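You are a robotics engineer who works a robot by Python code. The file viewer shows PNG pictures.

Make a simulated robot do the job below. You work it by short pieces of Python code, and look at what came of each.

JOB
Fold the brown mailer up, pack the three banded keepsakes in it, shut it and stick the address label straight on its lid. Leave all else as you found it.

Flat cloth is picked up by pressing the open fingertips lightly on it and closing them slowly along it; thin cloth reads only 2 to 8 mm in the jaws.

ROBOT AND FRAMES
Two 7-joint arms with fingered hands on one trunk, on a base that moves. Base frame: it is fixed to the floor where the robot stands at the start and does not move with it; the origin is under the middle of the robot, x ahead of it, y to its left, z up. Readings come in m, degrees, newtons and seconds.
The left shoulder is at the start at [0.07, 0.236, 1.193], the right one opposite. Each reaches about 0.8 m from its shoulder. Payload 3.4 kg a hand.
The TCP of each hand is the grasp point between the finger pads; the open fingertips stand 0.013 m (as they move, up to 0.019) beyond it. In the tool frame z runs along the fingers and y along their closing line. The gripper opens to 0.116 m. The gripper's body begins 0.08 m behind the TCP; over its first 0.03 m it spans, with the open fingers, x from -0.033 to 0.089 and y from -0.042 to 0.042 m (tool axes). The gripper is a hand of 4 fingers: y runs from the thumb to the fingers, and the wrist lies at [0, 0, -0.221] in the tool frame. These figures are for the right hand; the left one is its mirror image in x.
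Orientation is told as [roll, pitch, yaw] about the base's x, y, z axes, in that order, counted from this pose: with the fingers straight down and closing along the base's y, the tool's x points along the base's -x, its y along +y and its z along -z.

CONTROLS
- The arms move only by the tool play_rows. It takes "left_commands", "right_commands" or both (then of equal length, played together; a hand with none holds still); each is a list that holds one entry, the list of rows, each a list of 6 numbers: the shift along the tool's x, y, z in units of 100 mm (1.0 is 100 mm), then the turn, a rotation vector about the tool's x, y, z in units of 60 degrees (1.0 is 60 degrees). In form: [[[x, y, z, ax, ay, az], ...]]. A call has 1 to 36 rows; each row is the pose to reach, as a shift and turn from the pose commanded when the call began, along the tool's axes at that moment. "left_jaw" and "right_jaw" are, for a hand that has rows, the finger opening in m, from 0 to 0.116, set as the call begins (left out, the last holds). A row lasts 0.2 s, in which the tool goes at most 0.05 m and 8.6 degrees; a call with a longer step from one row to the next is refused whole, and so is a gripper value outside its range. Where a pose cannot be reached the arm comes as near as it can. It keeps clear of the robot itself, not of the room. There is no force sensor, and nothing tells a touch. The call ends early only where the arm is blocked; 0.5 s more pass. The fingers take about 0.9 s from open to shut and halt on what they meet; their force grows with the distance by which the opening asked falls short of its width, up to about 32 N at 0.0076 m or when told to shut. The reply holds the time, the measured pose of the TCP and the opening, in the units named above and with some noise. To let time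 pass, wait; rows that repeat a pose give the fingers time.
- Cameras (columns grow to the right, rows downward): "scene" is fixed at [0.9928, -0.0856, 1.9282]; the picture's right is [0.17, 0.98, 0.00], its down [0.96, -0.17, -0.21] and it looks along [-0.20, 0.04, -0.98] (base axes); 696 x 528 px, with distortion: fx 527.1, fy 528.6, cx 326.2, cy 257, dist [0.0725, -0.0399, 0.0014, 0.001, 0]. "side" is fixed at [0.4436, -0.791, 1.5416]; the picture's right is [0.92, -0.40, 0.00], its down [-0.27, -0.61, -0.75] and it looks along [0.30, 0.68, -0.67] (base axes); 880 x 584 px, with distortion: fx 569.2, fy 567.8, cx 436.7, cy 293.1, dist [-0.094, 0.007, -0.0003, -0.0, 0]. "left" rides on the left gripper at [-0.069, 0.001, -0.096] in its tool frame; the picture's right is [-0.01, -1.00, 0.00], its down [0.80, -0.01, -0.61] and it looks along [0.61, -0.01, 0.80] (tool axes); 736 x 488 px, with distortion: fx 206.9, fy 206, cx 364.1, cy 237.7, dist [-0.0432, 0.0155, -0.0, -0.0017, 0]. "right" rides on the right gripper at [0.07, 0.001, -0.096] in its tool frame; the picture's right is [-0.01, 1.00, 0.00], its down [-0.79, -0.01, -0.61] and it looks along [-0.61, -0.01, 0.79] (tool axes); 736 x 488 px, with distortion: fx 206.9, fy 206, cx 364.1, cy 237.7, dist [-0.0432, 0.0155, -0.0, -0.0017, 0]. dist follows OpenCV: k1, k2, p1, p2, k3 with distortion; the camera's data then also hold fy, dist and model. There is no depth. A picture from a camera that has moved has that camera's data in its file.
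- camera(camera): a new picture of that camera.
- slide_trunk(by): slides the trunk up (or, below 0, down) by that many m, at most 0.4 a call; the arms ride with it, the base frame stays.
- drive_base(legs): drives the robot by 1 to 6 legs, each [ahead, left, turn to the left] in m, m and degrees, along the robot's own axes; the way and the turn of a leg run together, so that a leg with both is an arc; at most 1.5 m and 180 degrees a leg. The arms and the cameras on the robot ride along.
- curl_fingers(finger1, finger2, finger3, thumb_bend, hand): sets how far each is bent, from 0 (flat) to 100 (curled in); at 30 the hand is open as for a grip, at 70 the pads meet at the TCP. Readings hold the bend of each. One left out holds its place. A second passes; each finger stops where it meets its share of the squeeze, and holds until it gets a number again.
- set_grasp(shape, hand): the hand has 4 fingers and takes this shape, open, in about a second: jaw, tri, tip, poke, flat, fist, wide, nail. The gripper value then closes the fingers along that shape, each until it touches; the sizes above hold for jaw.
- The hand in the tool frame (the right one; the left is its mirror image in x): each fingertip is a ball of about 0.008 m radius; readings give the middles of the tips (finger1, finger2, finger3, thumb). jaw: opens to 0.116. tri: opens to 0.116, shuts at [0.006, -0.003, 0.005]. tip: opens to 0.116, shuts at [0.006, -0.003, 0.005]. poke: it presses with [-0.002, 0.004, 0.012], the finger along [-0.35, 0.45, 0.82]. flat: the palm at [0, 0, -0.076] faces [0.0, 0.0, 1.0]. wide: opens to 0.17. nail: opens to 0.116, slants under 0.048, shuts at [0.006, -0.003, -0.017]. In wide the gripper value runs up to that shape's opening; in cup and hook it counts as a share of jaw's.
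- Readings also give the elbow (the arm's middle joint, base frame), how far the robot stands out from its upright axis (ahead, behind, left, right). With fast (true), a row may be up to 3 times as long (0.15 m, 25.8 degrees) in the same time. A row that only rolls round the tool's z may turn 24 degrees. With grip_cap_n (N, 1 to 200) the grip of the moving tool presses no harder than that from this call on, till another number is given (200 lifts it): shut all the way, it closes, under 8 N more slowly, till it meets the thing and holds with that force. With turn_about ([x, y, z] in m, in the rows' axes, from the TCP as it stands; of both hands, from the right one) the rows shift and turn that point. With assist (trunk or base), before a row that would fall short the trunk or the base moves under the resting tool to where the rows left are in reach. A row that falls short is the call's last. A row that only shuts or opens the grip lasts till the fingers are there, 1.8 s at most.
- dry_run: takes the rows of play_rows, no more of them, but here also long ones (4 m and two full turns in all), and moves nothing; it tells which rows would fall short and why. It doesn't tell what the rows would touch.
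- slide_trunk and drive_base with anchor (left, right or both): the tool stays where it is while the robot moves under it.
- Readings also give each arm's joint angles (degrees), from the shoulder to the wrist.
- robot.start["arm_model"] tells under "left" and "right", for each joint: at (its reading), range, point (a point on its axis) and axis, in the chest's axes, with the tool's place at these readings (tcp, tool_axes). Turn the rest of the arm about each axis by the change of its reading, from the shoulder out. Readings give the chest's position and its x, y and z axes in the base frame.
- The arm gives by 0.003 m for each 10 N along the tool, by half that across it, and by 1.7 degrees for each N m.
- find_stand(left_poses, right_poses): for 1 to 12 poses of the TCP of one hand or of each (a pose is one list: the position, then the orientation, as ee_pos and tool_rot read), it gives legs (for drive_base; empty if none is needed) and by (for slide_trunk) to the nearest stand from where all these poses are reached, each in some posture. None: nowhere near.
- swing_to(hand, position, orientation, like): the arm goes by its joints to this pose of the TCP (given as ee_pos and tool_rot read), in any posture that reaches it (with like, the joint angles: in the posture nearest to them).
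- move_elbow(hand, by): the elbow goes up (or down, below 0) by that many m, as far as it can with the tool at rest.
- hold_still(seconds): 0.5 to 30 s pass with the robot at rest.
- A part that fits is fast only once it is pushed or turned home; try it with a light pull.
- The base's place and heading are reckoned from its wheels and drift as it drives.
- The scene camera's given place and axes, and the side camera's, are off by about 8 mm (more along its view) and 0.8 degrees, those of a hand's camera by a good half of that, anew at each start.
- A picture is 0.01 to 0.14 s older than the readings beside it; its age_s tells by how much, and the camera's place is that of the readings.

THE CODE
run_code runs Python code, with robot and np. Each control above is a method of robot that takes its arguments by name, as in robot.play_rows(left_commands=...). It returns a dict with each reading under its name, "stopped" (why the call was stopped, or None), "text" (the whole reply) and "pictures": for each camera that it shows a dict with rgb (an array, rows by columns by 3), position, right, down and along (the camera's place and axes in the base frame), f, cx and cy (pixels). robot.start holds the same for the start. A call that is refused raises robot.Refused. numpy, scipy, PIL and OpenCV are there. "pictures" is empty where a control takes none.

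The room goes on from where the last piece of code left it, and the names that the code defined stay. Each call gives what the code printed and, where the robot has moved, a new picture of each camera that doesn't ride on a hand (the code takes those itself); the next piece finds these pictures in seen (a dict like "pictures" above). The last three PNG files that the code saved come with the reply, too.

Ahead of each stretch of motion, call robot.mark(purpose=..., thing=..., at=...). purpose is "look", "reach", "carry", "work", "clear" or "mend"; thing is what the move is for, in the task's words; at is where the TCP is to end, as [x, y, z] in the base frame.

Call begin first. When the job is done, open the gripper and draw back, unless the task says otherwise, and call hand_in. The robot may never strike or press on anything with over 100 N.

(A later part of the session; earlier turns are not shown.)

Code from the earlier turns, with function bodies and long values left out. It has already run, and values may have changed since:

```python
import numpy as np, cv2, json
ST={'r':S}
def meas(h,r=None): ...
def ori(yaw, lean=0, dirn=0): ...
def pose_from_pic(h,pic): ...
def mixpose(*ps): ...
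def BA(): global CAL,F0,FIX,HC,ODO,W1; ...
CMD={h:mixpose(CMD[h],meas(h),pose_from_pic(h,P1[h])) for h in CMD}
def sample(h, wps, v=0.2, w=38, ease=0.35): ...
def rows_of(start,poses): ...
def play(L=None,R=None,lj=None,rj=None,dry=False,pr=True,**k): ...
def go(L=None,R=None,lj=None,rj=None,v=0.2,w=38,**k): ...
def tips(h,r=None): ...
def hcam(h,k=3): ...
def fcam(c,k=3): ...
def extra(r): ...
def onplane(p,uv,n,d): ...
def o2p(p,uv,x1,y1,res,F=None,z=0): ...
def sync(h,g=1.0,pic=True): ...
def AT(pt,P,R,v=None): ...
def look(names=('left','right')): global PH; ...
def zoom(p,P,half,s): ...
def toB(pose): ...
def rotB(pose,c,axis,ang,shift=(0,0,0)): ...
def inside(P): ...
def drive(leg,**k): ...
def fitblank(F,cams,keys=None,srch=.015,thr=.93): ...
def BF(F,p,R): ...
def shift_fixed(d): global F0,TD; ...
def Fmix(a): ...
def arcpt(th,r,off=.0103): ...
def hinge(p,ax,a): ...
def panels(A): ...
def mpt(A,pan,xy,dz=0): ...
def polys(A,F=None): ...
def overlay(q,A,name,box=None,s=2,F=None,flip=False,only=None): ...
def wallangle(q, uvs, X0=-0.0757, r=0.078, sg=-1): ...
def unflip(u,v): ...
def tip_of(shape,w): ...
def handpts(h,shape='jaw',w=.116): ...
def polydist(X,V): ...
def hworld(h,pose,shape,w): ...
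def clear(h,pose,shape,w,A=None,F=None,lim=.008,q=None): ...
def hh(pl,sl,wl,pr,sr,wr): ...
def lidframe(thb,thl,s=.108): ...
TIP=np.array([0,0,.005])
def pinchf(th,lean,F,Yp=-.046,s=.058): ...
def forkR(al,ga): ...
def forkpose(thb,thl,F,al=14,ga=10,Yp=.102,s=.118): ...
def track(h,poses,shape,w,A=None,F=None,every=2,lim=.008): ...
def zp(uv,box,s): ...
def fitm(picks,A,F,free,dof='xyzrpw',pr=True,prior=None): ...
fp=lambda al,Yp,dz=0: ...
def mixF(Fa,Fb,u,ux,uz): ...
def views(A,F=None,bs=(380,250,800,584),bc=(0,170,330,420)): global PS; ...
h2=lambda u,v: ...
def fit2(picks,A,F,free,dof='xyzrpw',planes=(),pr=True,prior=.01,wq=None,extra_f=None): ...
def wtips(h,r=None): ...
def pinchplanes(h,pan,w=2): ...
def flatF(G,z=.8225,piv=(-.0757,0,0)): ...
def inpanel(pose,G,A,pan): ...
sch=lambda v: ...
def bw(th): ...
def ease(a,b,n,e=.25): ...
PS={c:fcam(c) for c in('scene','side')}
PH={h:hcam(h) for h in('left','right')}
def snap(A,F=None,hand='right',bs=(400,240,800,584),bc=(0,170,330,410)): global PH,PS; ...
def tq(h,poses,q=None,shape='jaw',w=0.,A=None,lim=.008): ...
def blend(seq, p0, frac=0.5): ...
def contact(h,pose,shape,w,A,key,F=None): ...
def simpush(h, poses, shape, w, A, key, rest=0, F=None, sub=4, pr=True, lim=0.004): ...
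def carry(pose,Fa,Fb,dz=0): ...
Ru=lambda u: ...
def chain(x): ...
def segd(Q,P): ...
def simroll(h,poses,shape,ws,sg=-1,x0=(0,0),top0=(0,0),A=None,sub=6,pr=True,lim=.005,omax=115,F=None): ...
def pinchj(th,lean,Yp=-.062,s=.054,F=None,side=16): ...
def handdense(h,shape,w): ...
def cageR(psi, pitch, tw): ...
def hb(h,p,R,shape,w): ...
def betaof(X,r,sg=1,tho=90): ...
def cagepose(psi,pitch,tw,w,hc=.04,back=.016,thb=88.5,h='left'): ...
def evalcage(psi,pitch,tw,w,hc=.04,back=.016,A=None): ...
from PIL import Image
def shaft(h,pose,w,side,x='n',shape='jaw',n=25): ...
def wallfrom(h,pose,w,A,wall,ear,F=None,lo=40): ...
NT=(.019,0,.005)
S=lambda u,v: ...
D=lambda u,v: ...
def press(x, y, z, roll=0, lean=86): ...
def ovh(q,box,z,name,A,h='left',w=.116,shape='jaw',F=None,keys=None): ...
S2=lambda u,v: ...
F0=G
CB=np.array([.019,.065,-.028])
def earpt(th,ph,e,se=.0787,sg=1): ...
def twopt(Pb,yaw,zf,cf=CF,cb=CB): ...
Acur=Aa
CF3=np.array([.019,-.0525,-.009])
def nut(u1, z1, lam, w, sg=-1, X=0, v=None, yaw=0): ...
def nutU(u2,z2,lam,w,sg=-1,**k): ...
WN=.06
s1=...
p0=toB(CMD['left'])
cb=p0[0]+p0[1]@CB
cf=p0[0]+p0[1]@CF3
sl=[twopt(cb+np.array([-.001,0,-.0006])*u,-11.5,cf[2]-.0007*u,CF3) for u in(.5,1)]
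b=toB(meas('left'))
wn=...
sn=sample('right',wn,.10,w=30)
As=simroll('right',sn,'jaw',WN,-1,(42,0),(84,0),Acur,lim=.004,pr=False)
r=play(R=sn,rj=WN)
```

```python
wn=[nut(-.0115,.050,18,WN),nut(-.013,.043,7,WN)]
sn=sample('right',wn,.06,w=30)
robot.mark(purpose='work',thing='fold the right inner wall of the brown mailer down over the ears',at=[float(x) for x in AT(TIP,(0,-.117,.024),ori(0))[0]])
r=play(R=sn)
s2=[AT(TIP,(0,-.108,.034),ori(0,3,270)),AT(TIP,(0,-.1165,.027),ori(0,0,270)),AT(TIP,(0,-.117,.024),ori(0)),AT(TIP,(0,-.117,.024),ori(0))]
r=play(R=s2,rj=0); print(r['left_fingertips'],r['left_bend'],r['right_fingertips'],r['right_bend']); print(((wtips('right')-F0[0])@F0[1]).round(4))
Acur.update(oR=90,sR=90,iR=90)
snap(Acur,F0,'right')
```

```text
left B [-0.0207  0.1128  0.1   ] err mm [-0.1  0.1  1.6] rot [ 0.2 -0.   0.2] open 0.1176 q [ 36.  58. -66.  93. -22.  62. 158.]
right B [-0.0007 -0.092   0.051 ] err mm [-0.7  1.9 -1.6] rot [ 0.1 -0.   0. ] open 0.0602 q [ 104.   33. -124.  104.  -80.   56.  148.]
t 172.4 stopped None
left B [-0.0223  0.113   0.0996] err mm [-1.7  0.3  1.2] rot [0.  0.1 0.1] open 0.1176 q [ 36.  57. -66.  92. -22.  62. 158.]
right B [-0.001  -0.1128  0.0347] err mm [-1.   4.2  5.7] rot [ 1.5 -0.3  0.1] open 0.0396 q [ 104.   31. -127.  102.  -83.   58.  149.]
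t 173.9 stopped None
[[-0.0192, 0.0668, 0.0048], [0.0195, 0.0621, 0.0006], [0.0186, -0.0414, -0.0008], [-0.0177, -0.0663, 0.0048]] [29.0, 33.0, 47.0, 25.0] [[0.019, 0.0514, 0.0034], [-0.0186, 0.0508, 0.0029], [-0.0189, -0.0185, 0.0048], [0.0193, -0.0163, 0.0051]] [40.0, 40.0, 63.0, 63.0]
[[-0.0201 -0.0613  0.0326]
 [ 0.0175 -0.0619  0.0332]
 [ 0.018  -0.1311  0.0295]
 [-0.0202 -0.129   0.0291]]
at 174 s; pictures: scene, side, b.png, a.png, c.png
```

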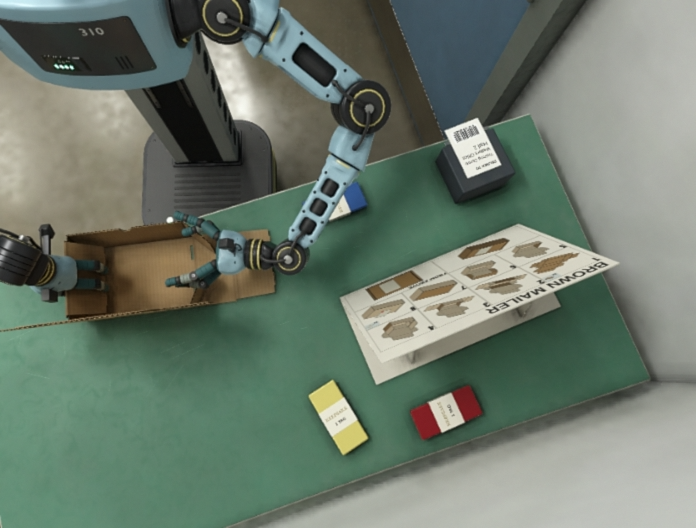

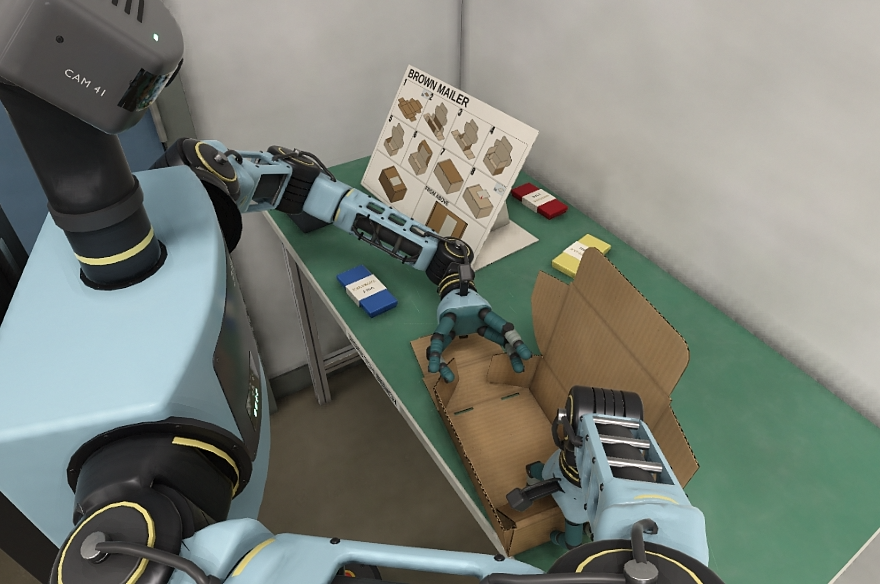

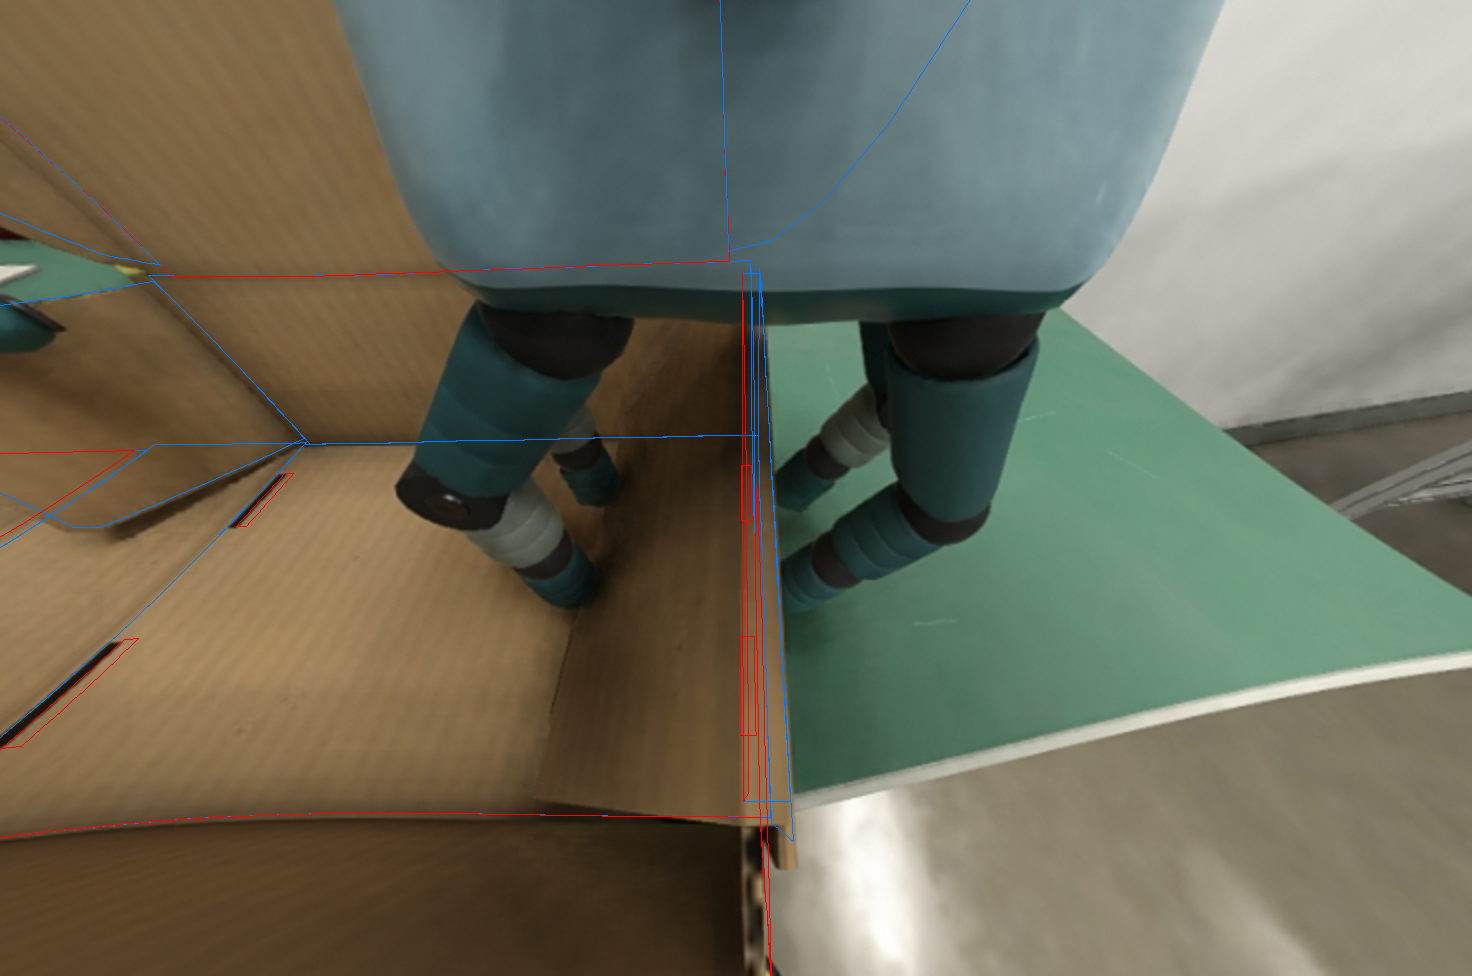

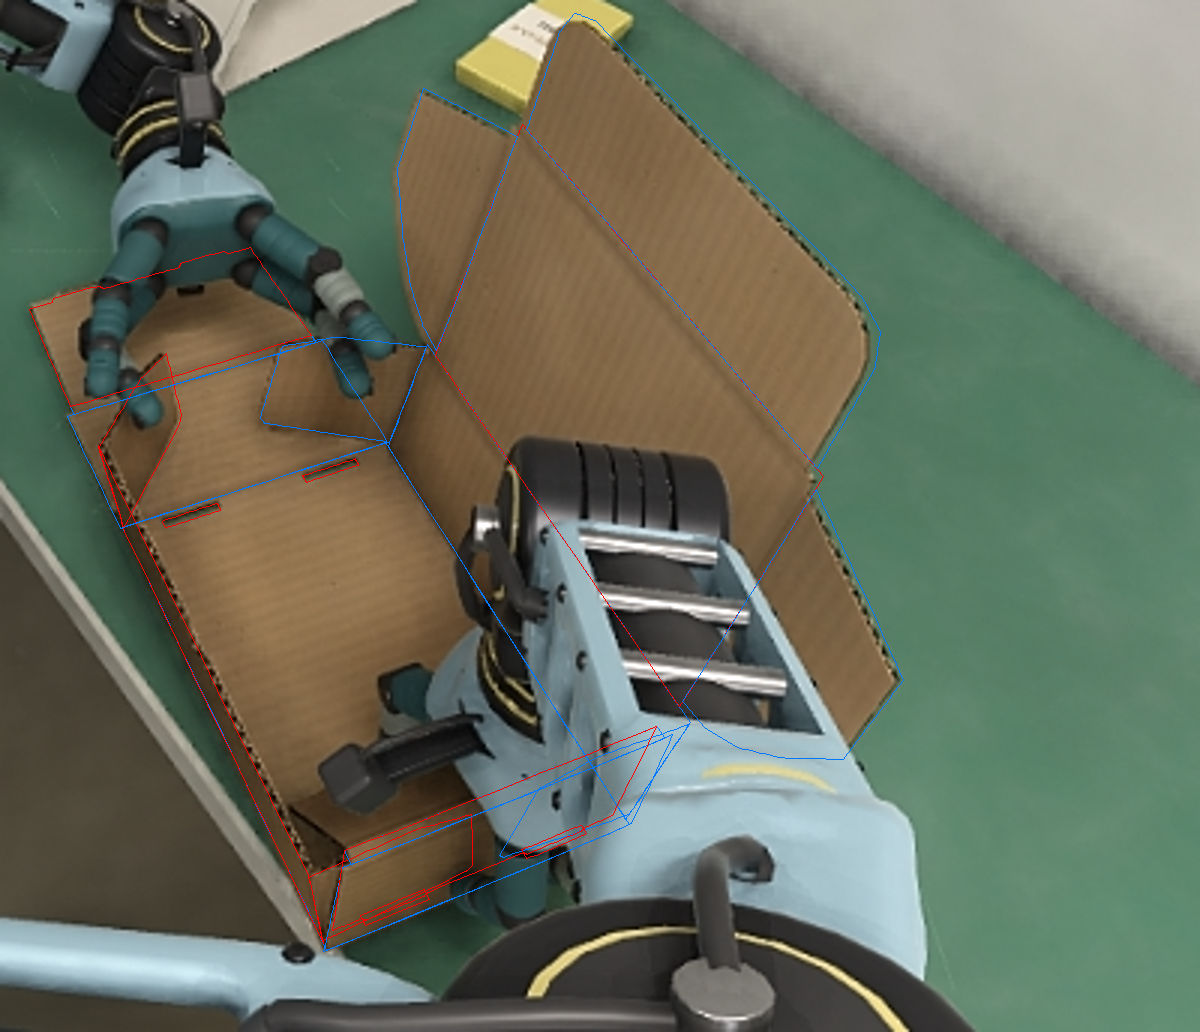

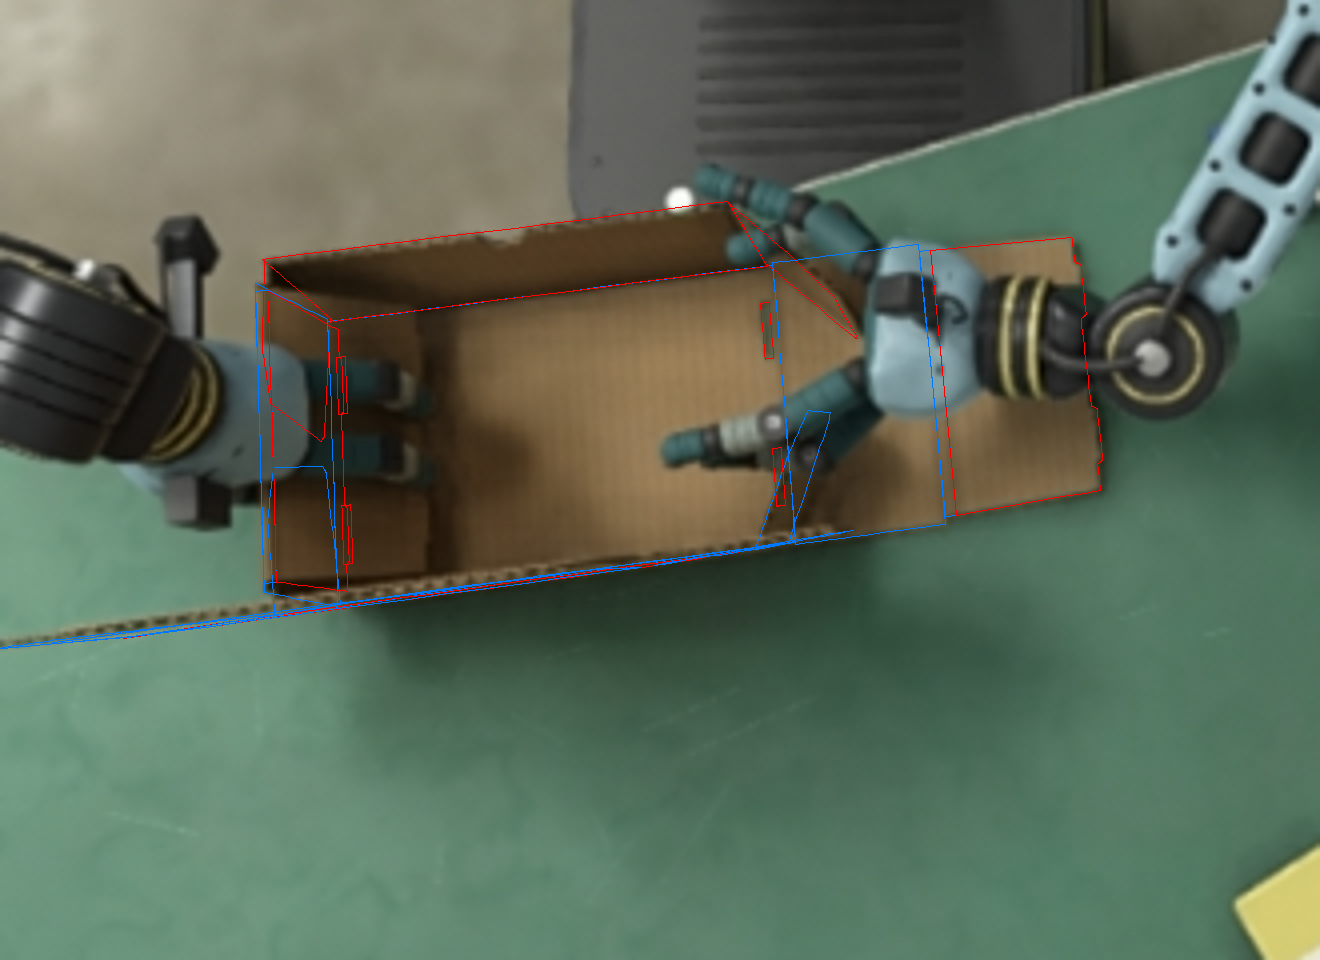

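```python
m=meas('right'); p=(m[0]+[0,0,.0003],m[1]); print(toB(p)[0])
robot.mark(purpose='mend',thing='ease the right inner wall of the brown mailer off the ears',at=[float(x) for x in p[0]])
r=play(R=[mixpose(CMD['right'],p),p]); print(r['right_fingertips'],r['right_bend'])
bn=r['right_bend']
r=robot.curl_fingers(finger1=bn[0]-2,finger2=bn[1]-2,hand='right'); ST['r']=r; print(r['right_fingertips'],r['right_bend'],r['left_bend']); print(((wtips('right')-F0[0])@F0[1]).round(4))
Acur.update(oR=90,sR=69,iR=69)
snap(Acur,F0,'right')
overlay(PH['left'],Acur,'c.png',(220,100,420,240),6,F=F0,flip=True,only=['base'])
```

```text
[-0.001  -0.1128  0.035 ]
left B [-0.0195  0.1119  0.1006] err mm [ 1.2 -0.8  2.2] rot [0.2 0.1 0. ] open 0.1176 q [ 36.  58. -66.  93. -22.  62. 158.]
right B [-0.0012 -0.113   0.0345] err mm [-0.2 -0.2 -0.5] rot [ 0.5  0.1 -0.2] open 0.032 q [ 104.   32. -127.  103.  -83.   57.  150.]
t 175.2 stopped None
[[0.0182, 0.0511, 0.004], [-0.0193, 0.0511, 0.004], [-0.0191, -0.0117, 0.005], [0.0199, -0.0117, 0.005]] [40.0, 40.0, 68.0, 68.0]
[[0.0196, 0.0553, 0.0023], [-0.0185, 0.0563, 0.0027], [-0.0189, -0.0128, 0.0047], [0.0186, -0.0131, 0.005]] [37.0, 37.0, 66.0, 67.0] [29.0, 33.0, 47.0, 25.0]
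[[-0.0212 -0.0577  0.0332]
 [ 0.0169 -0.0567  0.0329]
 [ 0.0174 -0.1257  0.029 ]
 [-0.0201 -0.126   0.0286]]
at 177 s; pictures: scene, side, b.png, a.png, c.png
```

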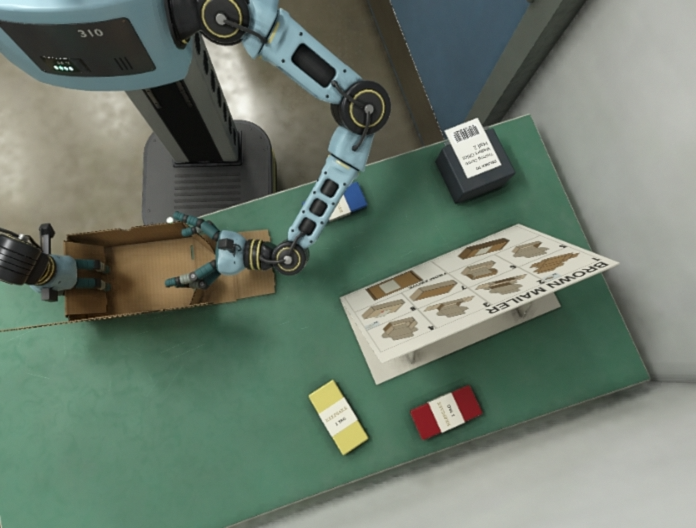

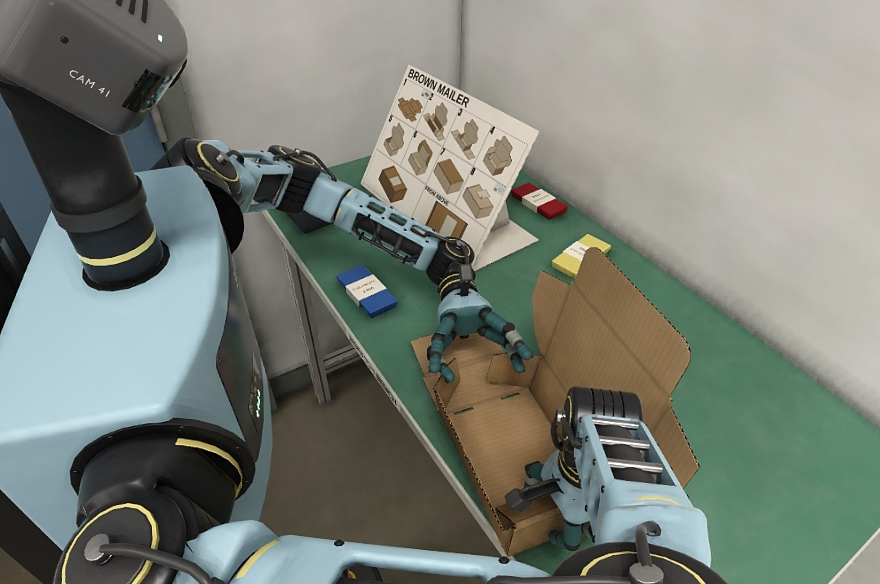

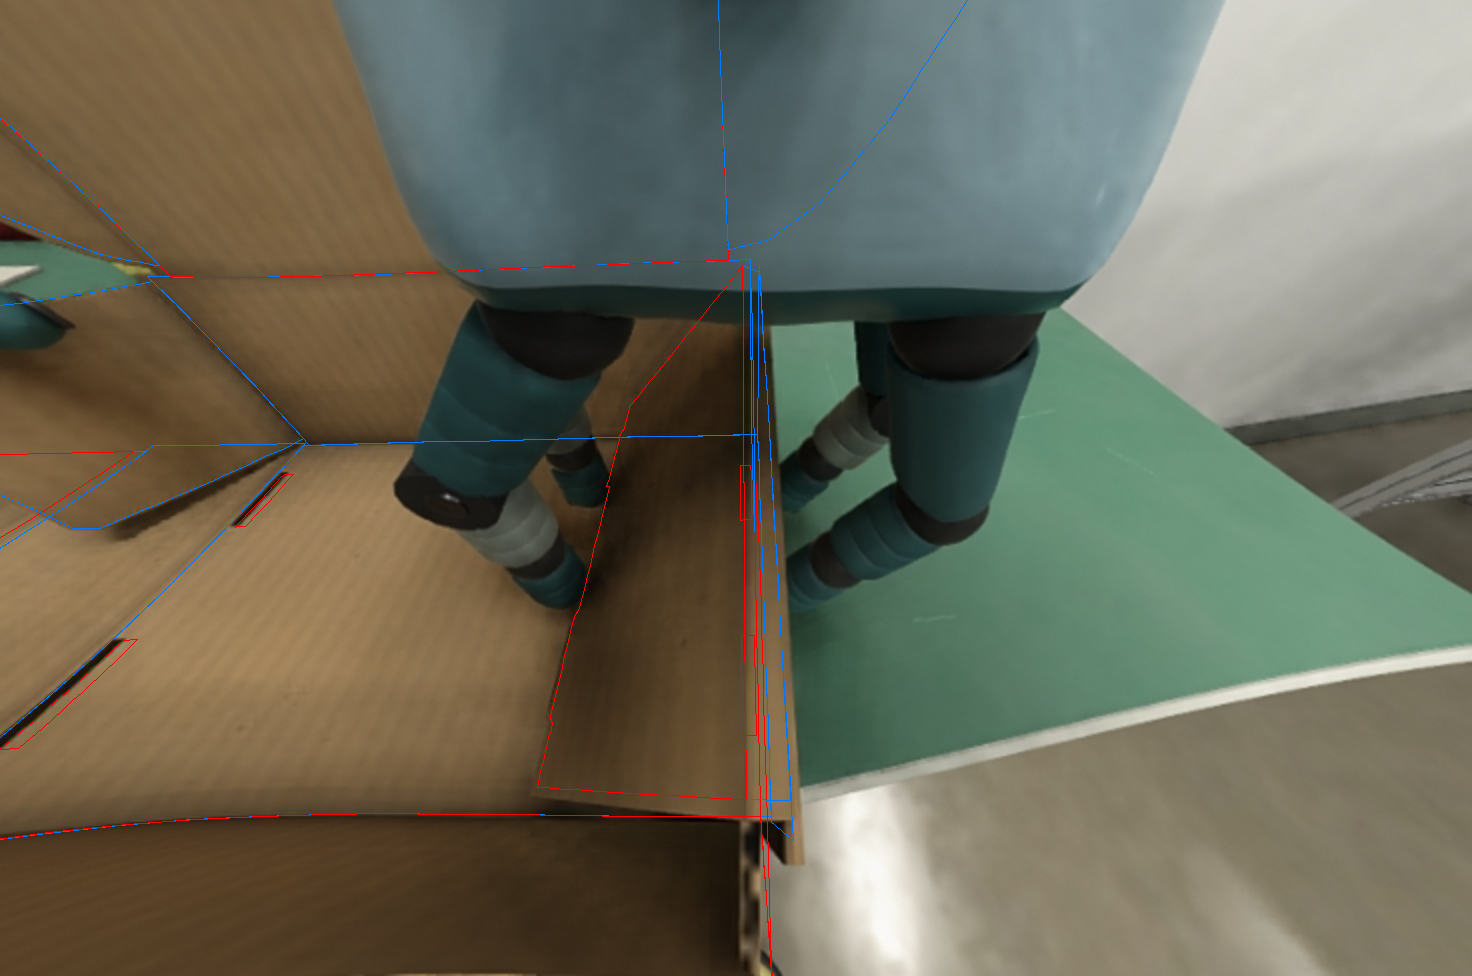

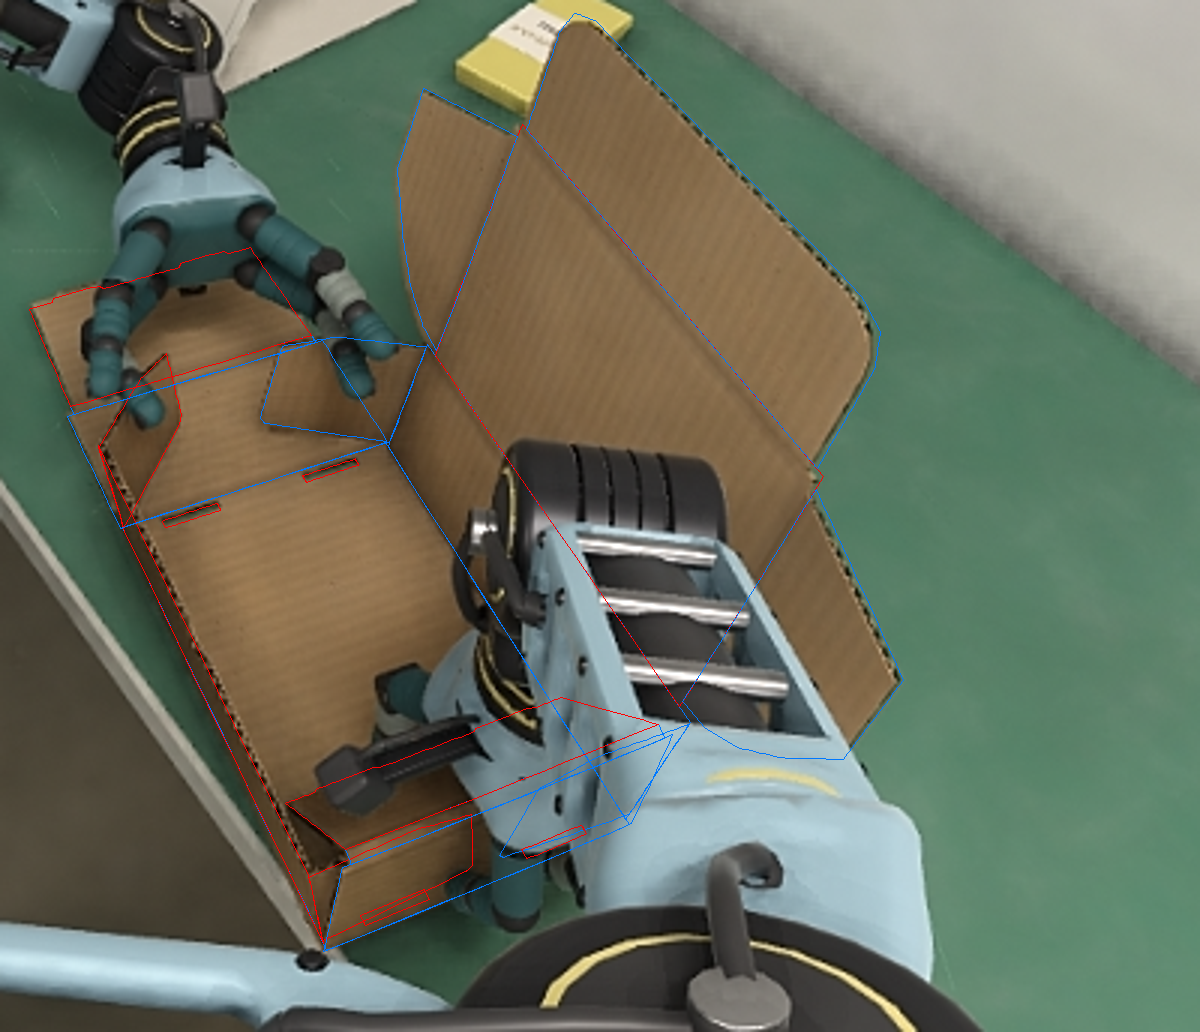

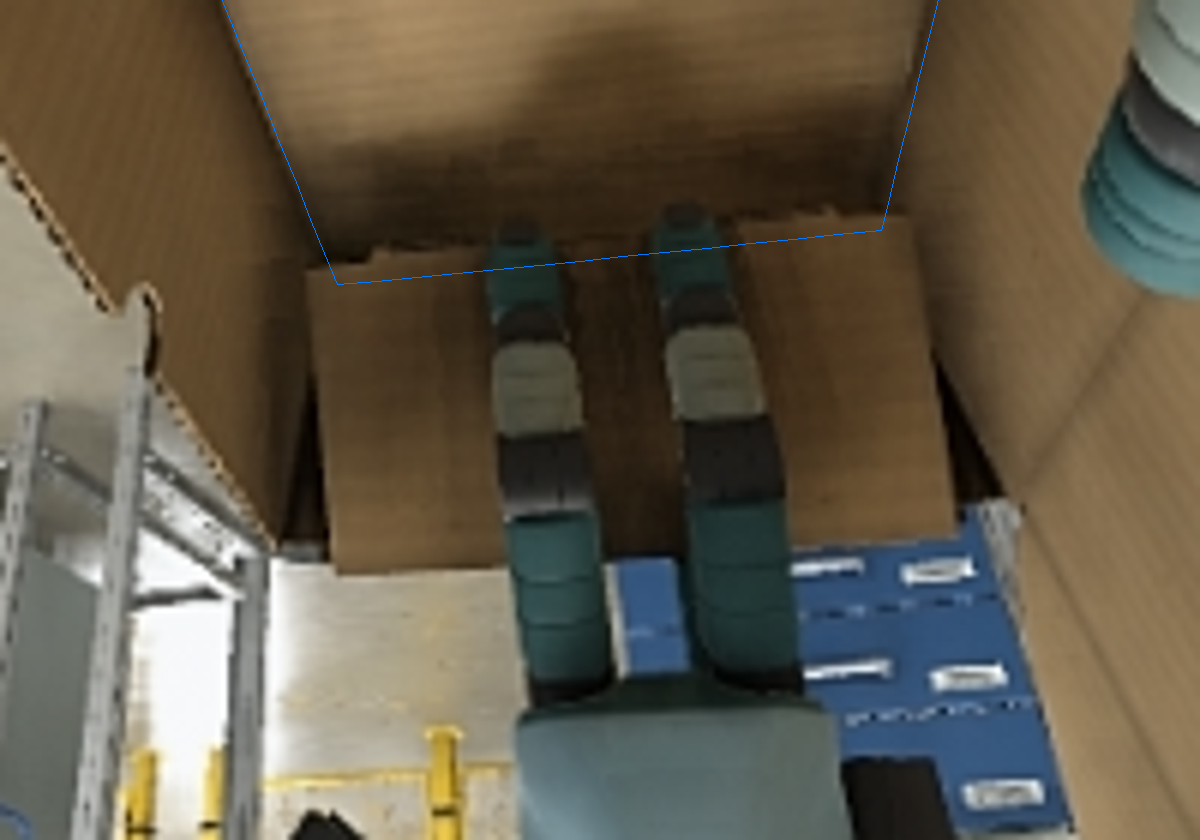

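```python
print(Acur); print(F0)
snap(Acur,F0,'right')
```

```text
{'f': 79.5, 'b': 80.5, 'lid': np.float64(0.5000253513957812), 'tuck': 2, 'fR': 90, 'bR': 90, 'dL': np.float64(2.588040550340716), 'dR': np.float64(2.313430244126337), 'oR': 90, 'sR': 69, 'iR': 69, 'fL': 48, 'bL': 65}
(array([ 0.7333, -0.4487,  0.8225]), array([[ 0.9989,  0.0477,  0.    ],
       [-0.0477,  0.9989,  0.    ],
       [ 0.    ,  0.    ,  1.    ]]))
at 177 s; pictures: b.png, a.png, c.png
```

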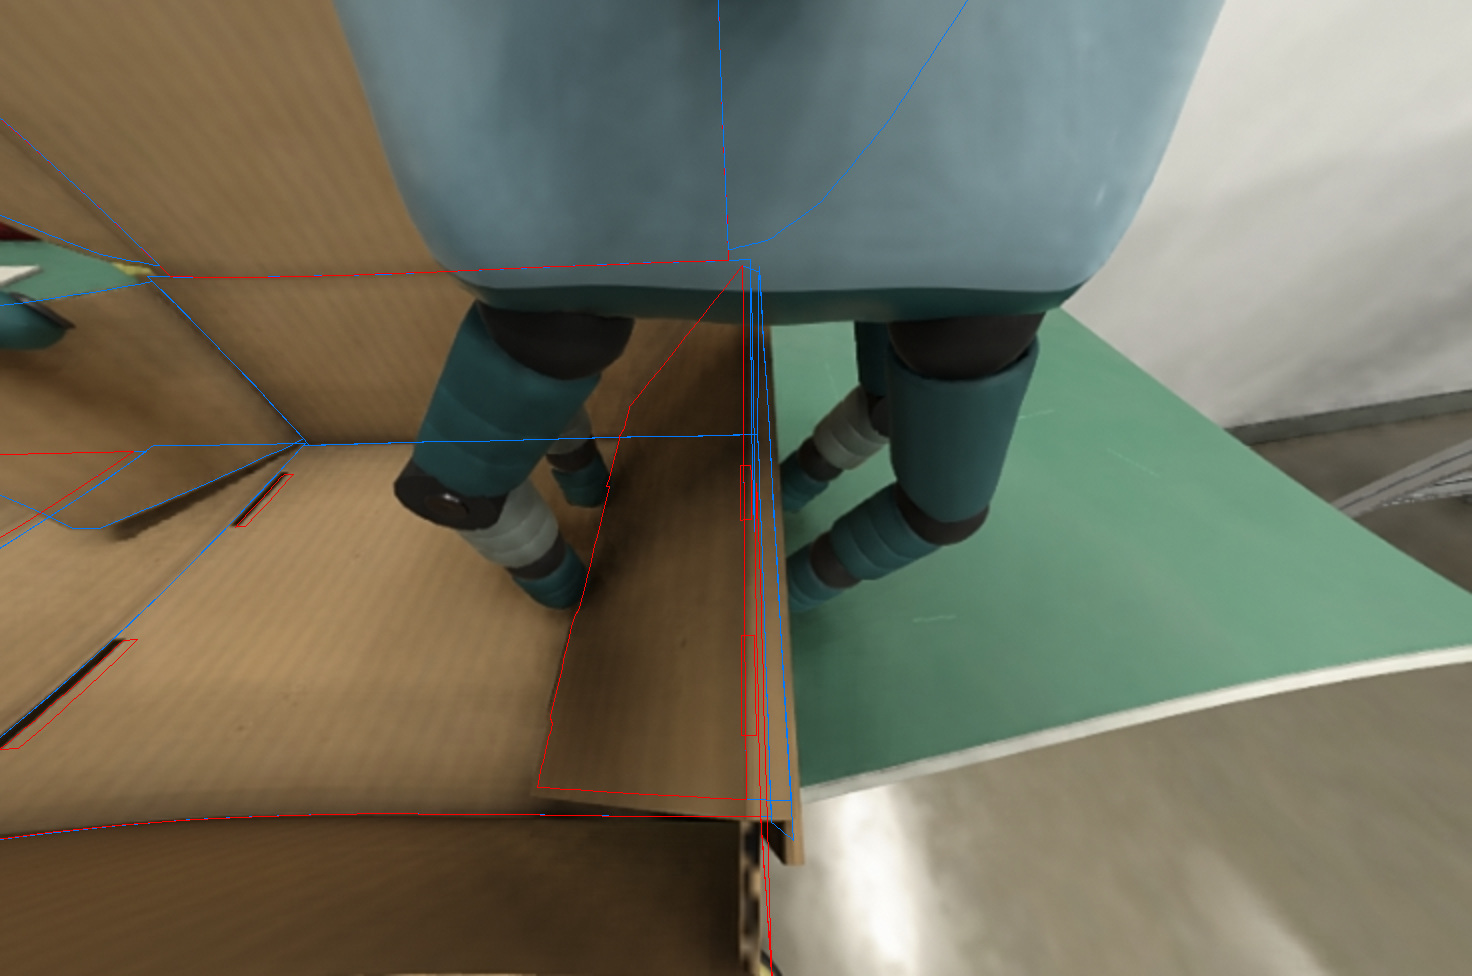

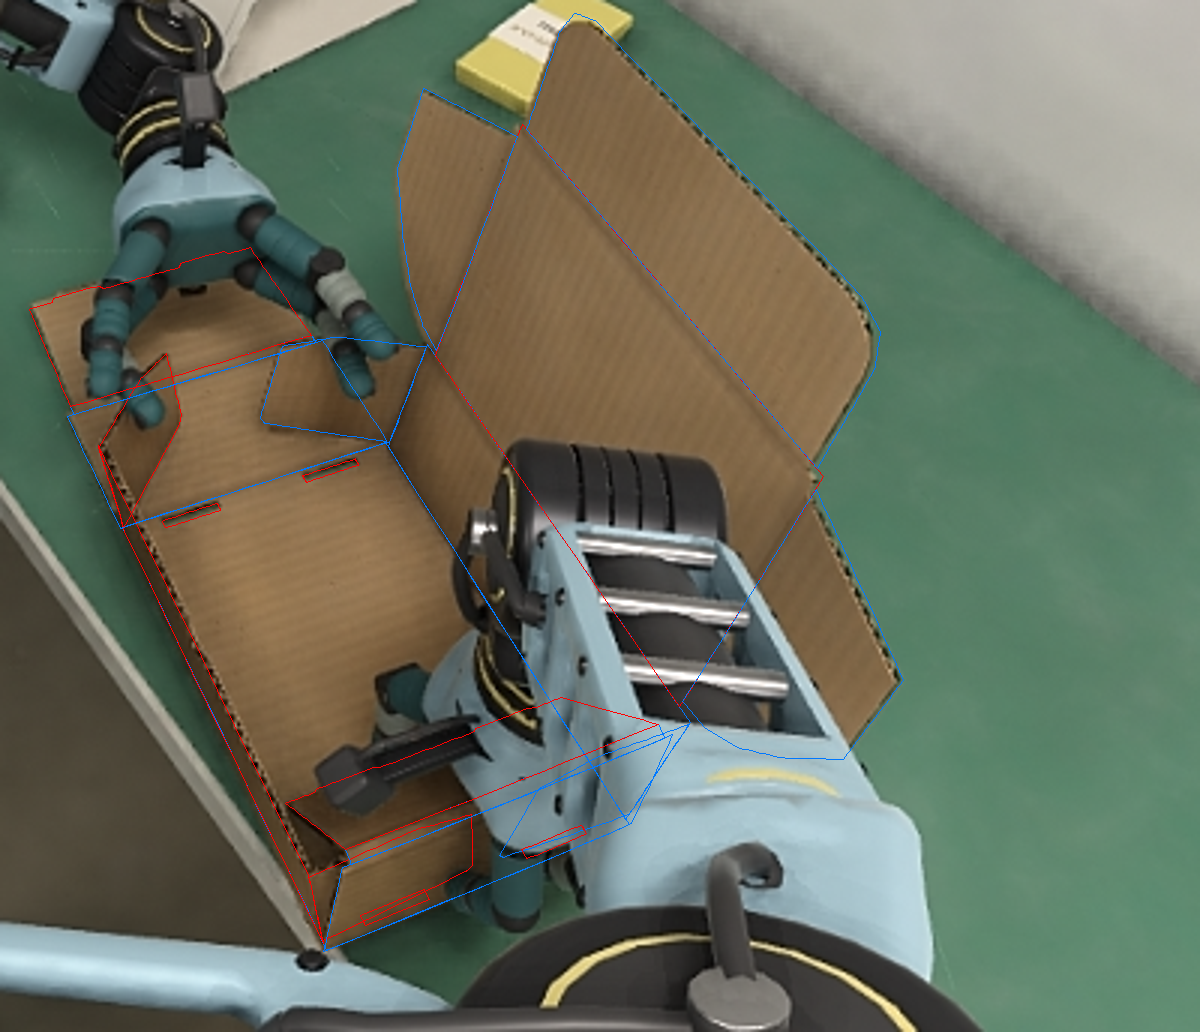

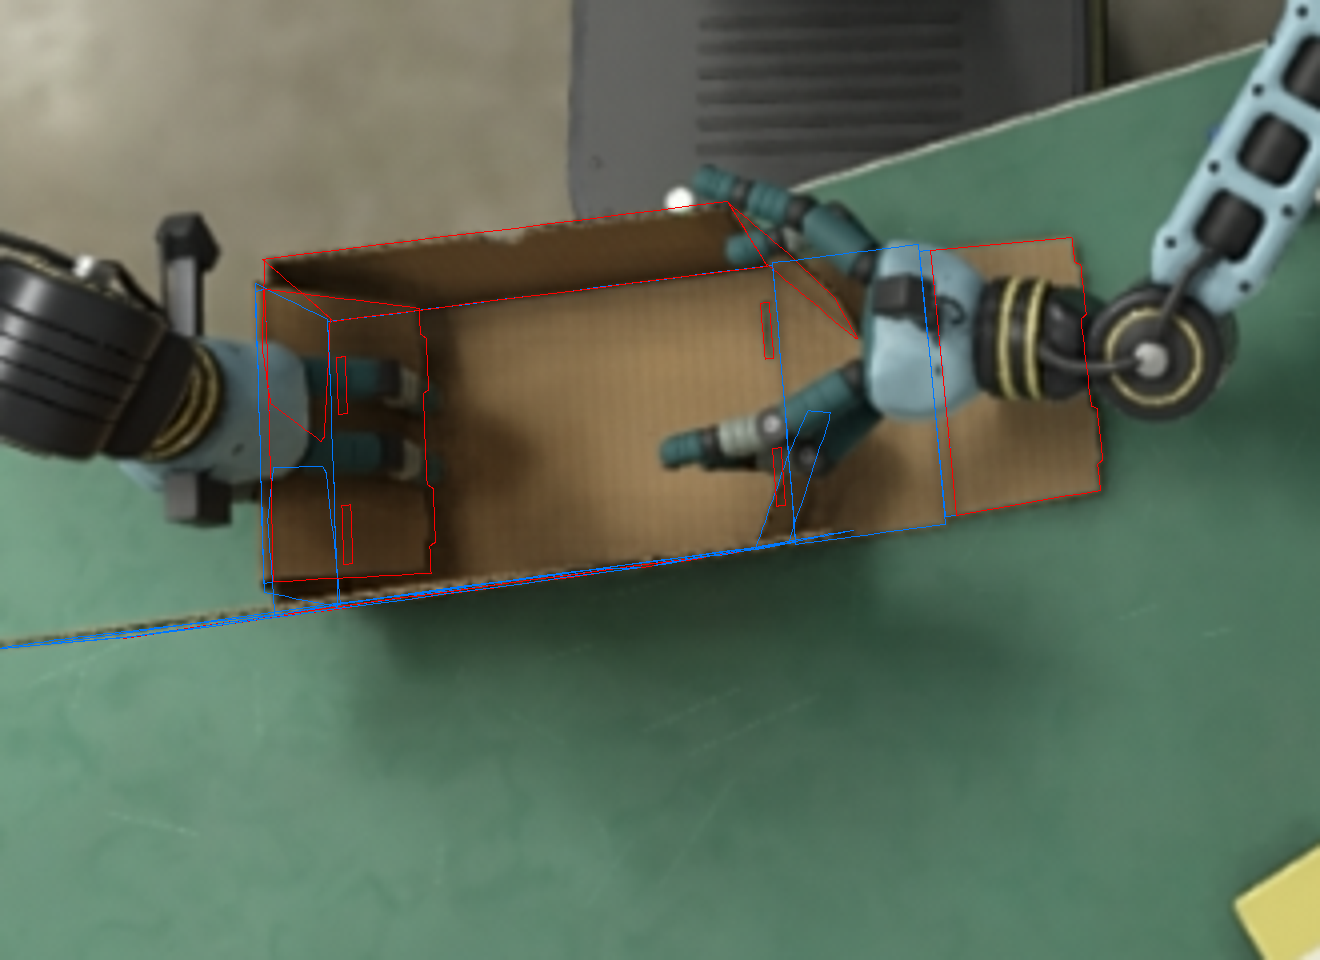

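```python
r=ST['r']; print(r['text'][:3000])
np.set_printoptions(precision=4,suppress=True)
for h in('left','right'):
    print(h,'cmd',toB(CMD[h])[0],'meas',toB(meas(h))[0]); print((wtips(h)-F0[0])@F0[1])
print(CB,CF3,TIP,NT)
```

```text
t: 176.9
left_ee_pos: [0.7191, -0.3358, 0.9231]
left_tool_rot: [4.1, -85.9, -108.2]
left_opening: 0.1176
left_shape: fingers
left_bend: [29.0, 33.0, 47.0, 25.0]
left_fingertips: [[-0.0192, 0.0668, 0.0048], [0.0195, 0.0621, 0.0006], [0.0191, -0.0418, -0.0018], [-0.0177, -0.0663, 0.0048]]
left_joint angles: [36.4, 57.6, -66.2, 92.6, -21.7, 61.6, 157.7]
left_elbow: [0.5484, 0.0493, 1.0628]
right_ee_pos: [0.7264, -0.5616, 0.8565]
right_tool_rot: [1.6, -0.2, -2.7]
right_opening: 0.0536
right_shape: fingers
right_bend: [37.0, 37.0, 66.0, 67.0]
right_fingertips: [[0.0196, 0.0553, 0.0023], [-0.0185, 0.0563, 0.0027], [-0.0189, -0.0128, 0.0047], [0.0186, -0.0131, 0.005]]
right_joint angles: [103.9, 31.4, -126.8, 103.3, -83.5, 57.5, 150.3]
right_elbow: [0.5634, -0.7718, 1.2332]
trunk travel left (down, up): [-0.7, 0.24]
robot x, y, heading: [0.3007, -0.3727, -8.6]
stands out: [0.493, 0.263, 0.525, 0.433]
chest position: [0.3071, -0.3716, 1.1913]
chest axes: [[0.989, -0.148, -0.002], [0.148, 0.989, -0.0004], [0.0021, 0.0001, 1.0]]
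left cmd [-0.0207  0.1127  0.0984] meas [-0.0196  0.1121  0.1006]
[[ 0.0446  0.0929  0.1198]
 [ 0.0415  0.1006  0.0814]
 [-0.0599  0.1234  0.0815]
 [-0.0859  0.1193  0.1176]]
right cmd [-0.001  -0.1128  0.035 ] meas [-0.0015 -0.1131  0.034 ]
[[-0.0212 -0.0577  0.0332]
 [ 0.0169 -0.0567  0.0329]
 [ 0.0174 -0.1257  0.029 ]
 [-0.0201 -0.126   0.0286]]
[ 0.019  0.065 -0.028] [ 0.019  -0.0525 -0.009 ] [0.    0.    0.005] (0.019, 0, 0.005)
at 177 s; pictures: none, as the robot has not moved
```

```python
overlay(PH['left'],Acur,'a.png',F=F0,s=2)
overlay(PH['right'],Acur,'b.png',(280,20,480,200),6,F=F0,flip=True,only=['none'])
overlay(PS['side'],Acur,'c.png',(410,310,560,430),8,F=F0,only=['none'])
```

```text
at 177 s; pictures: a.png, b.png, c.png
```

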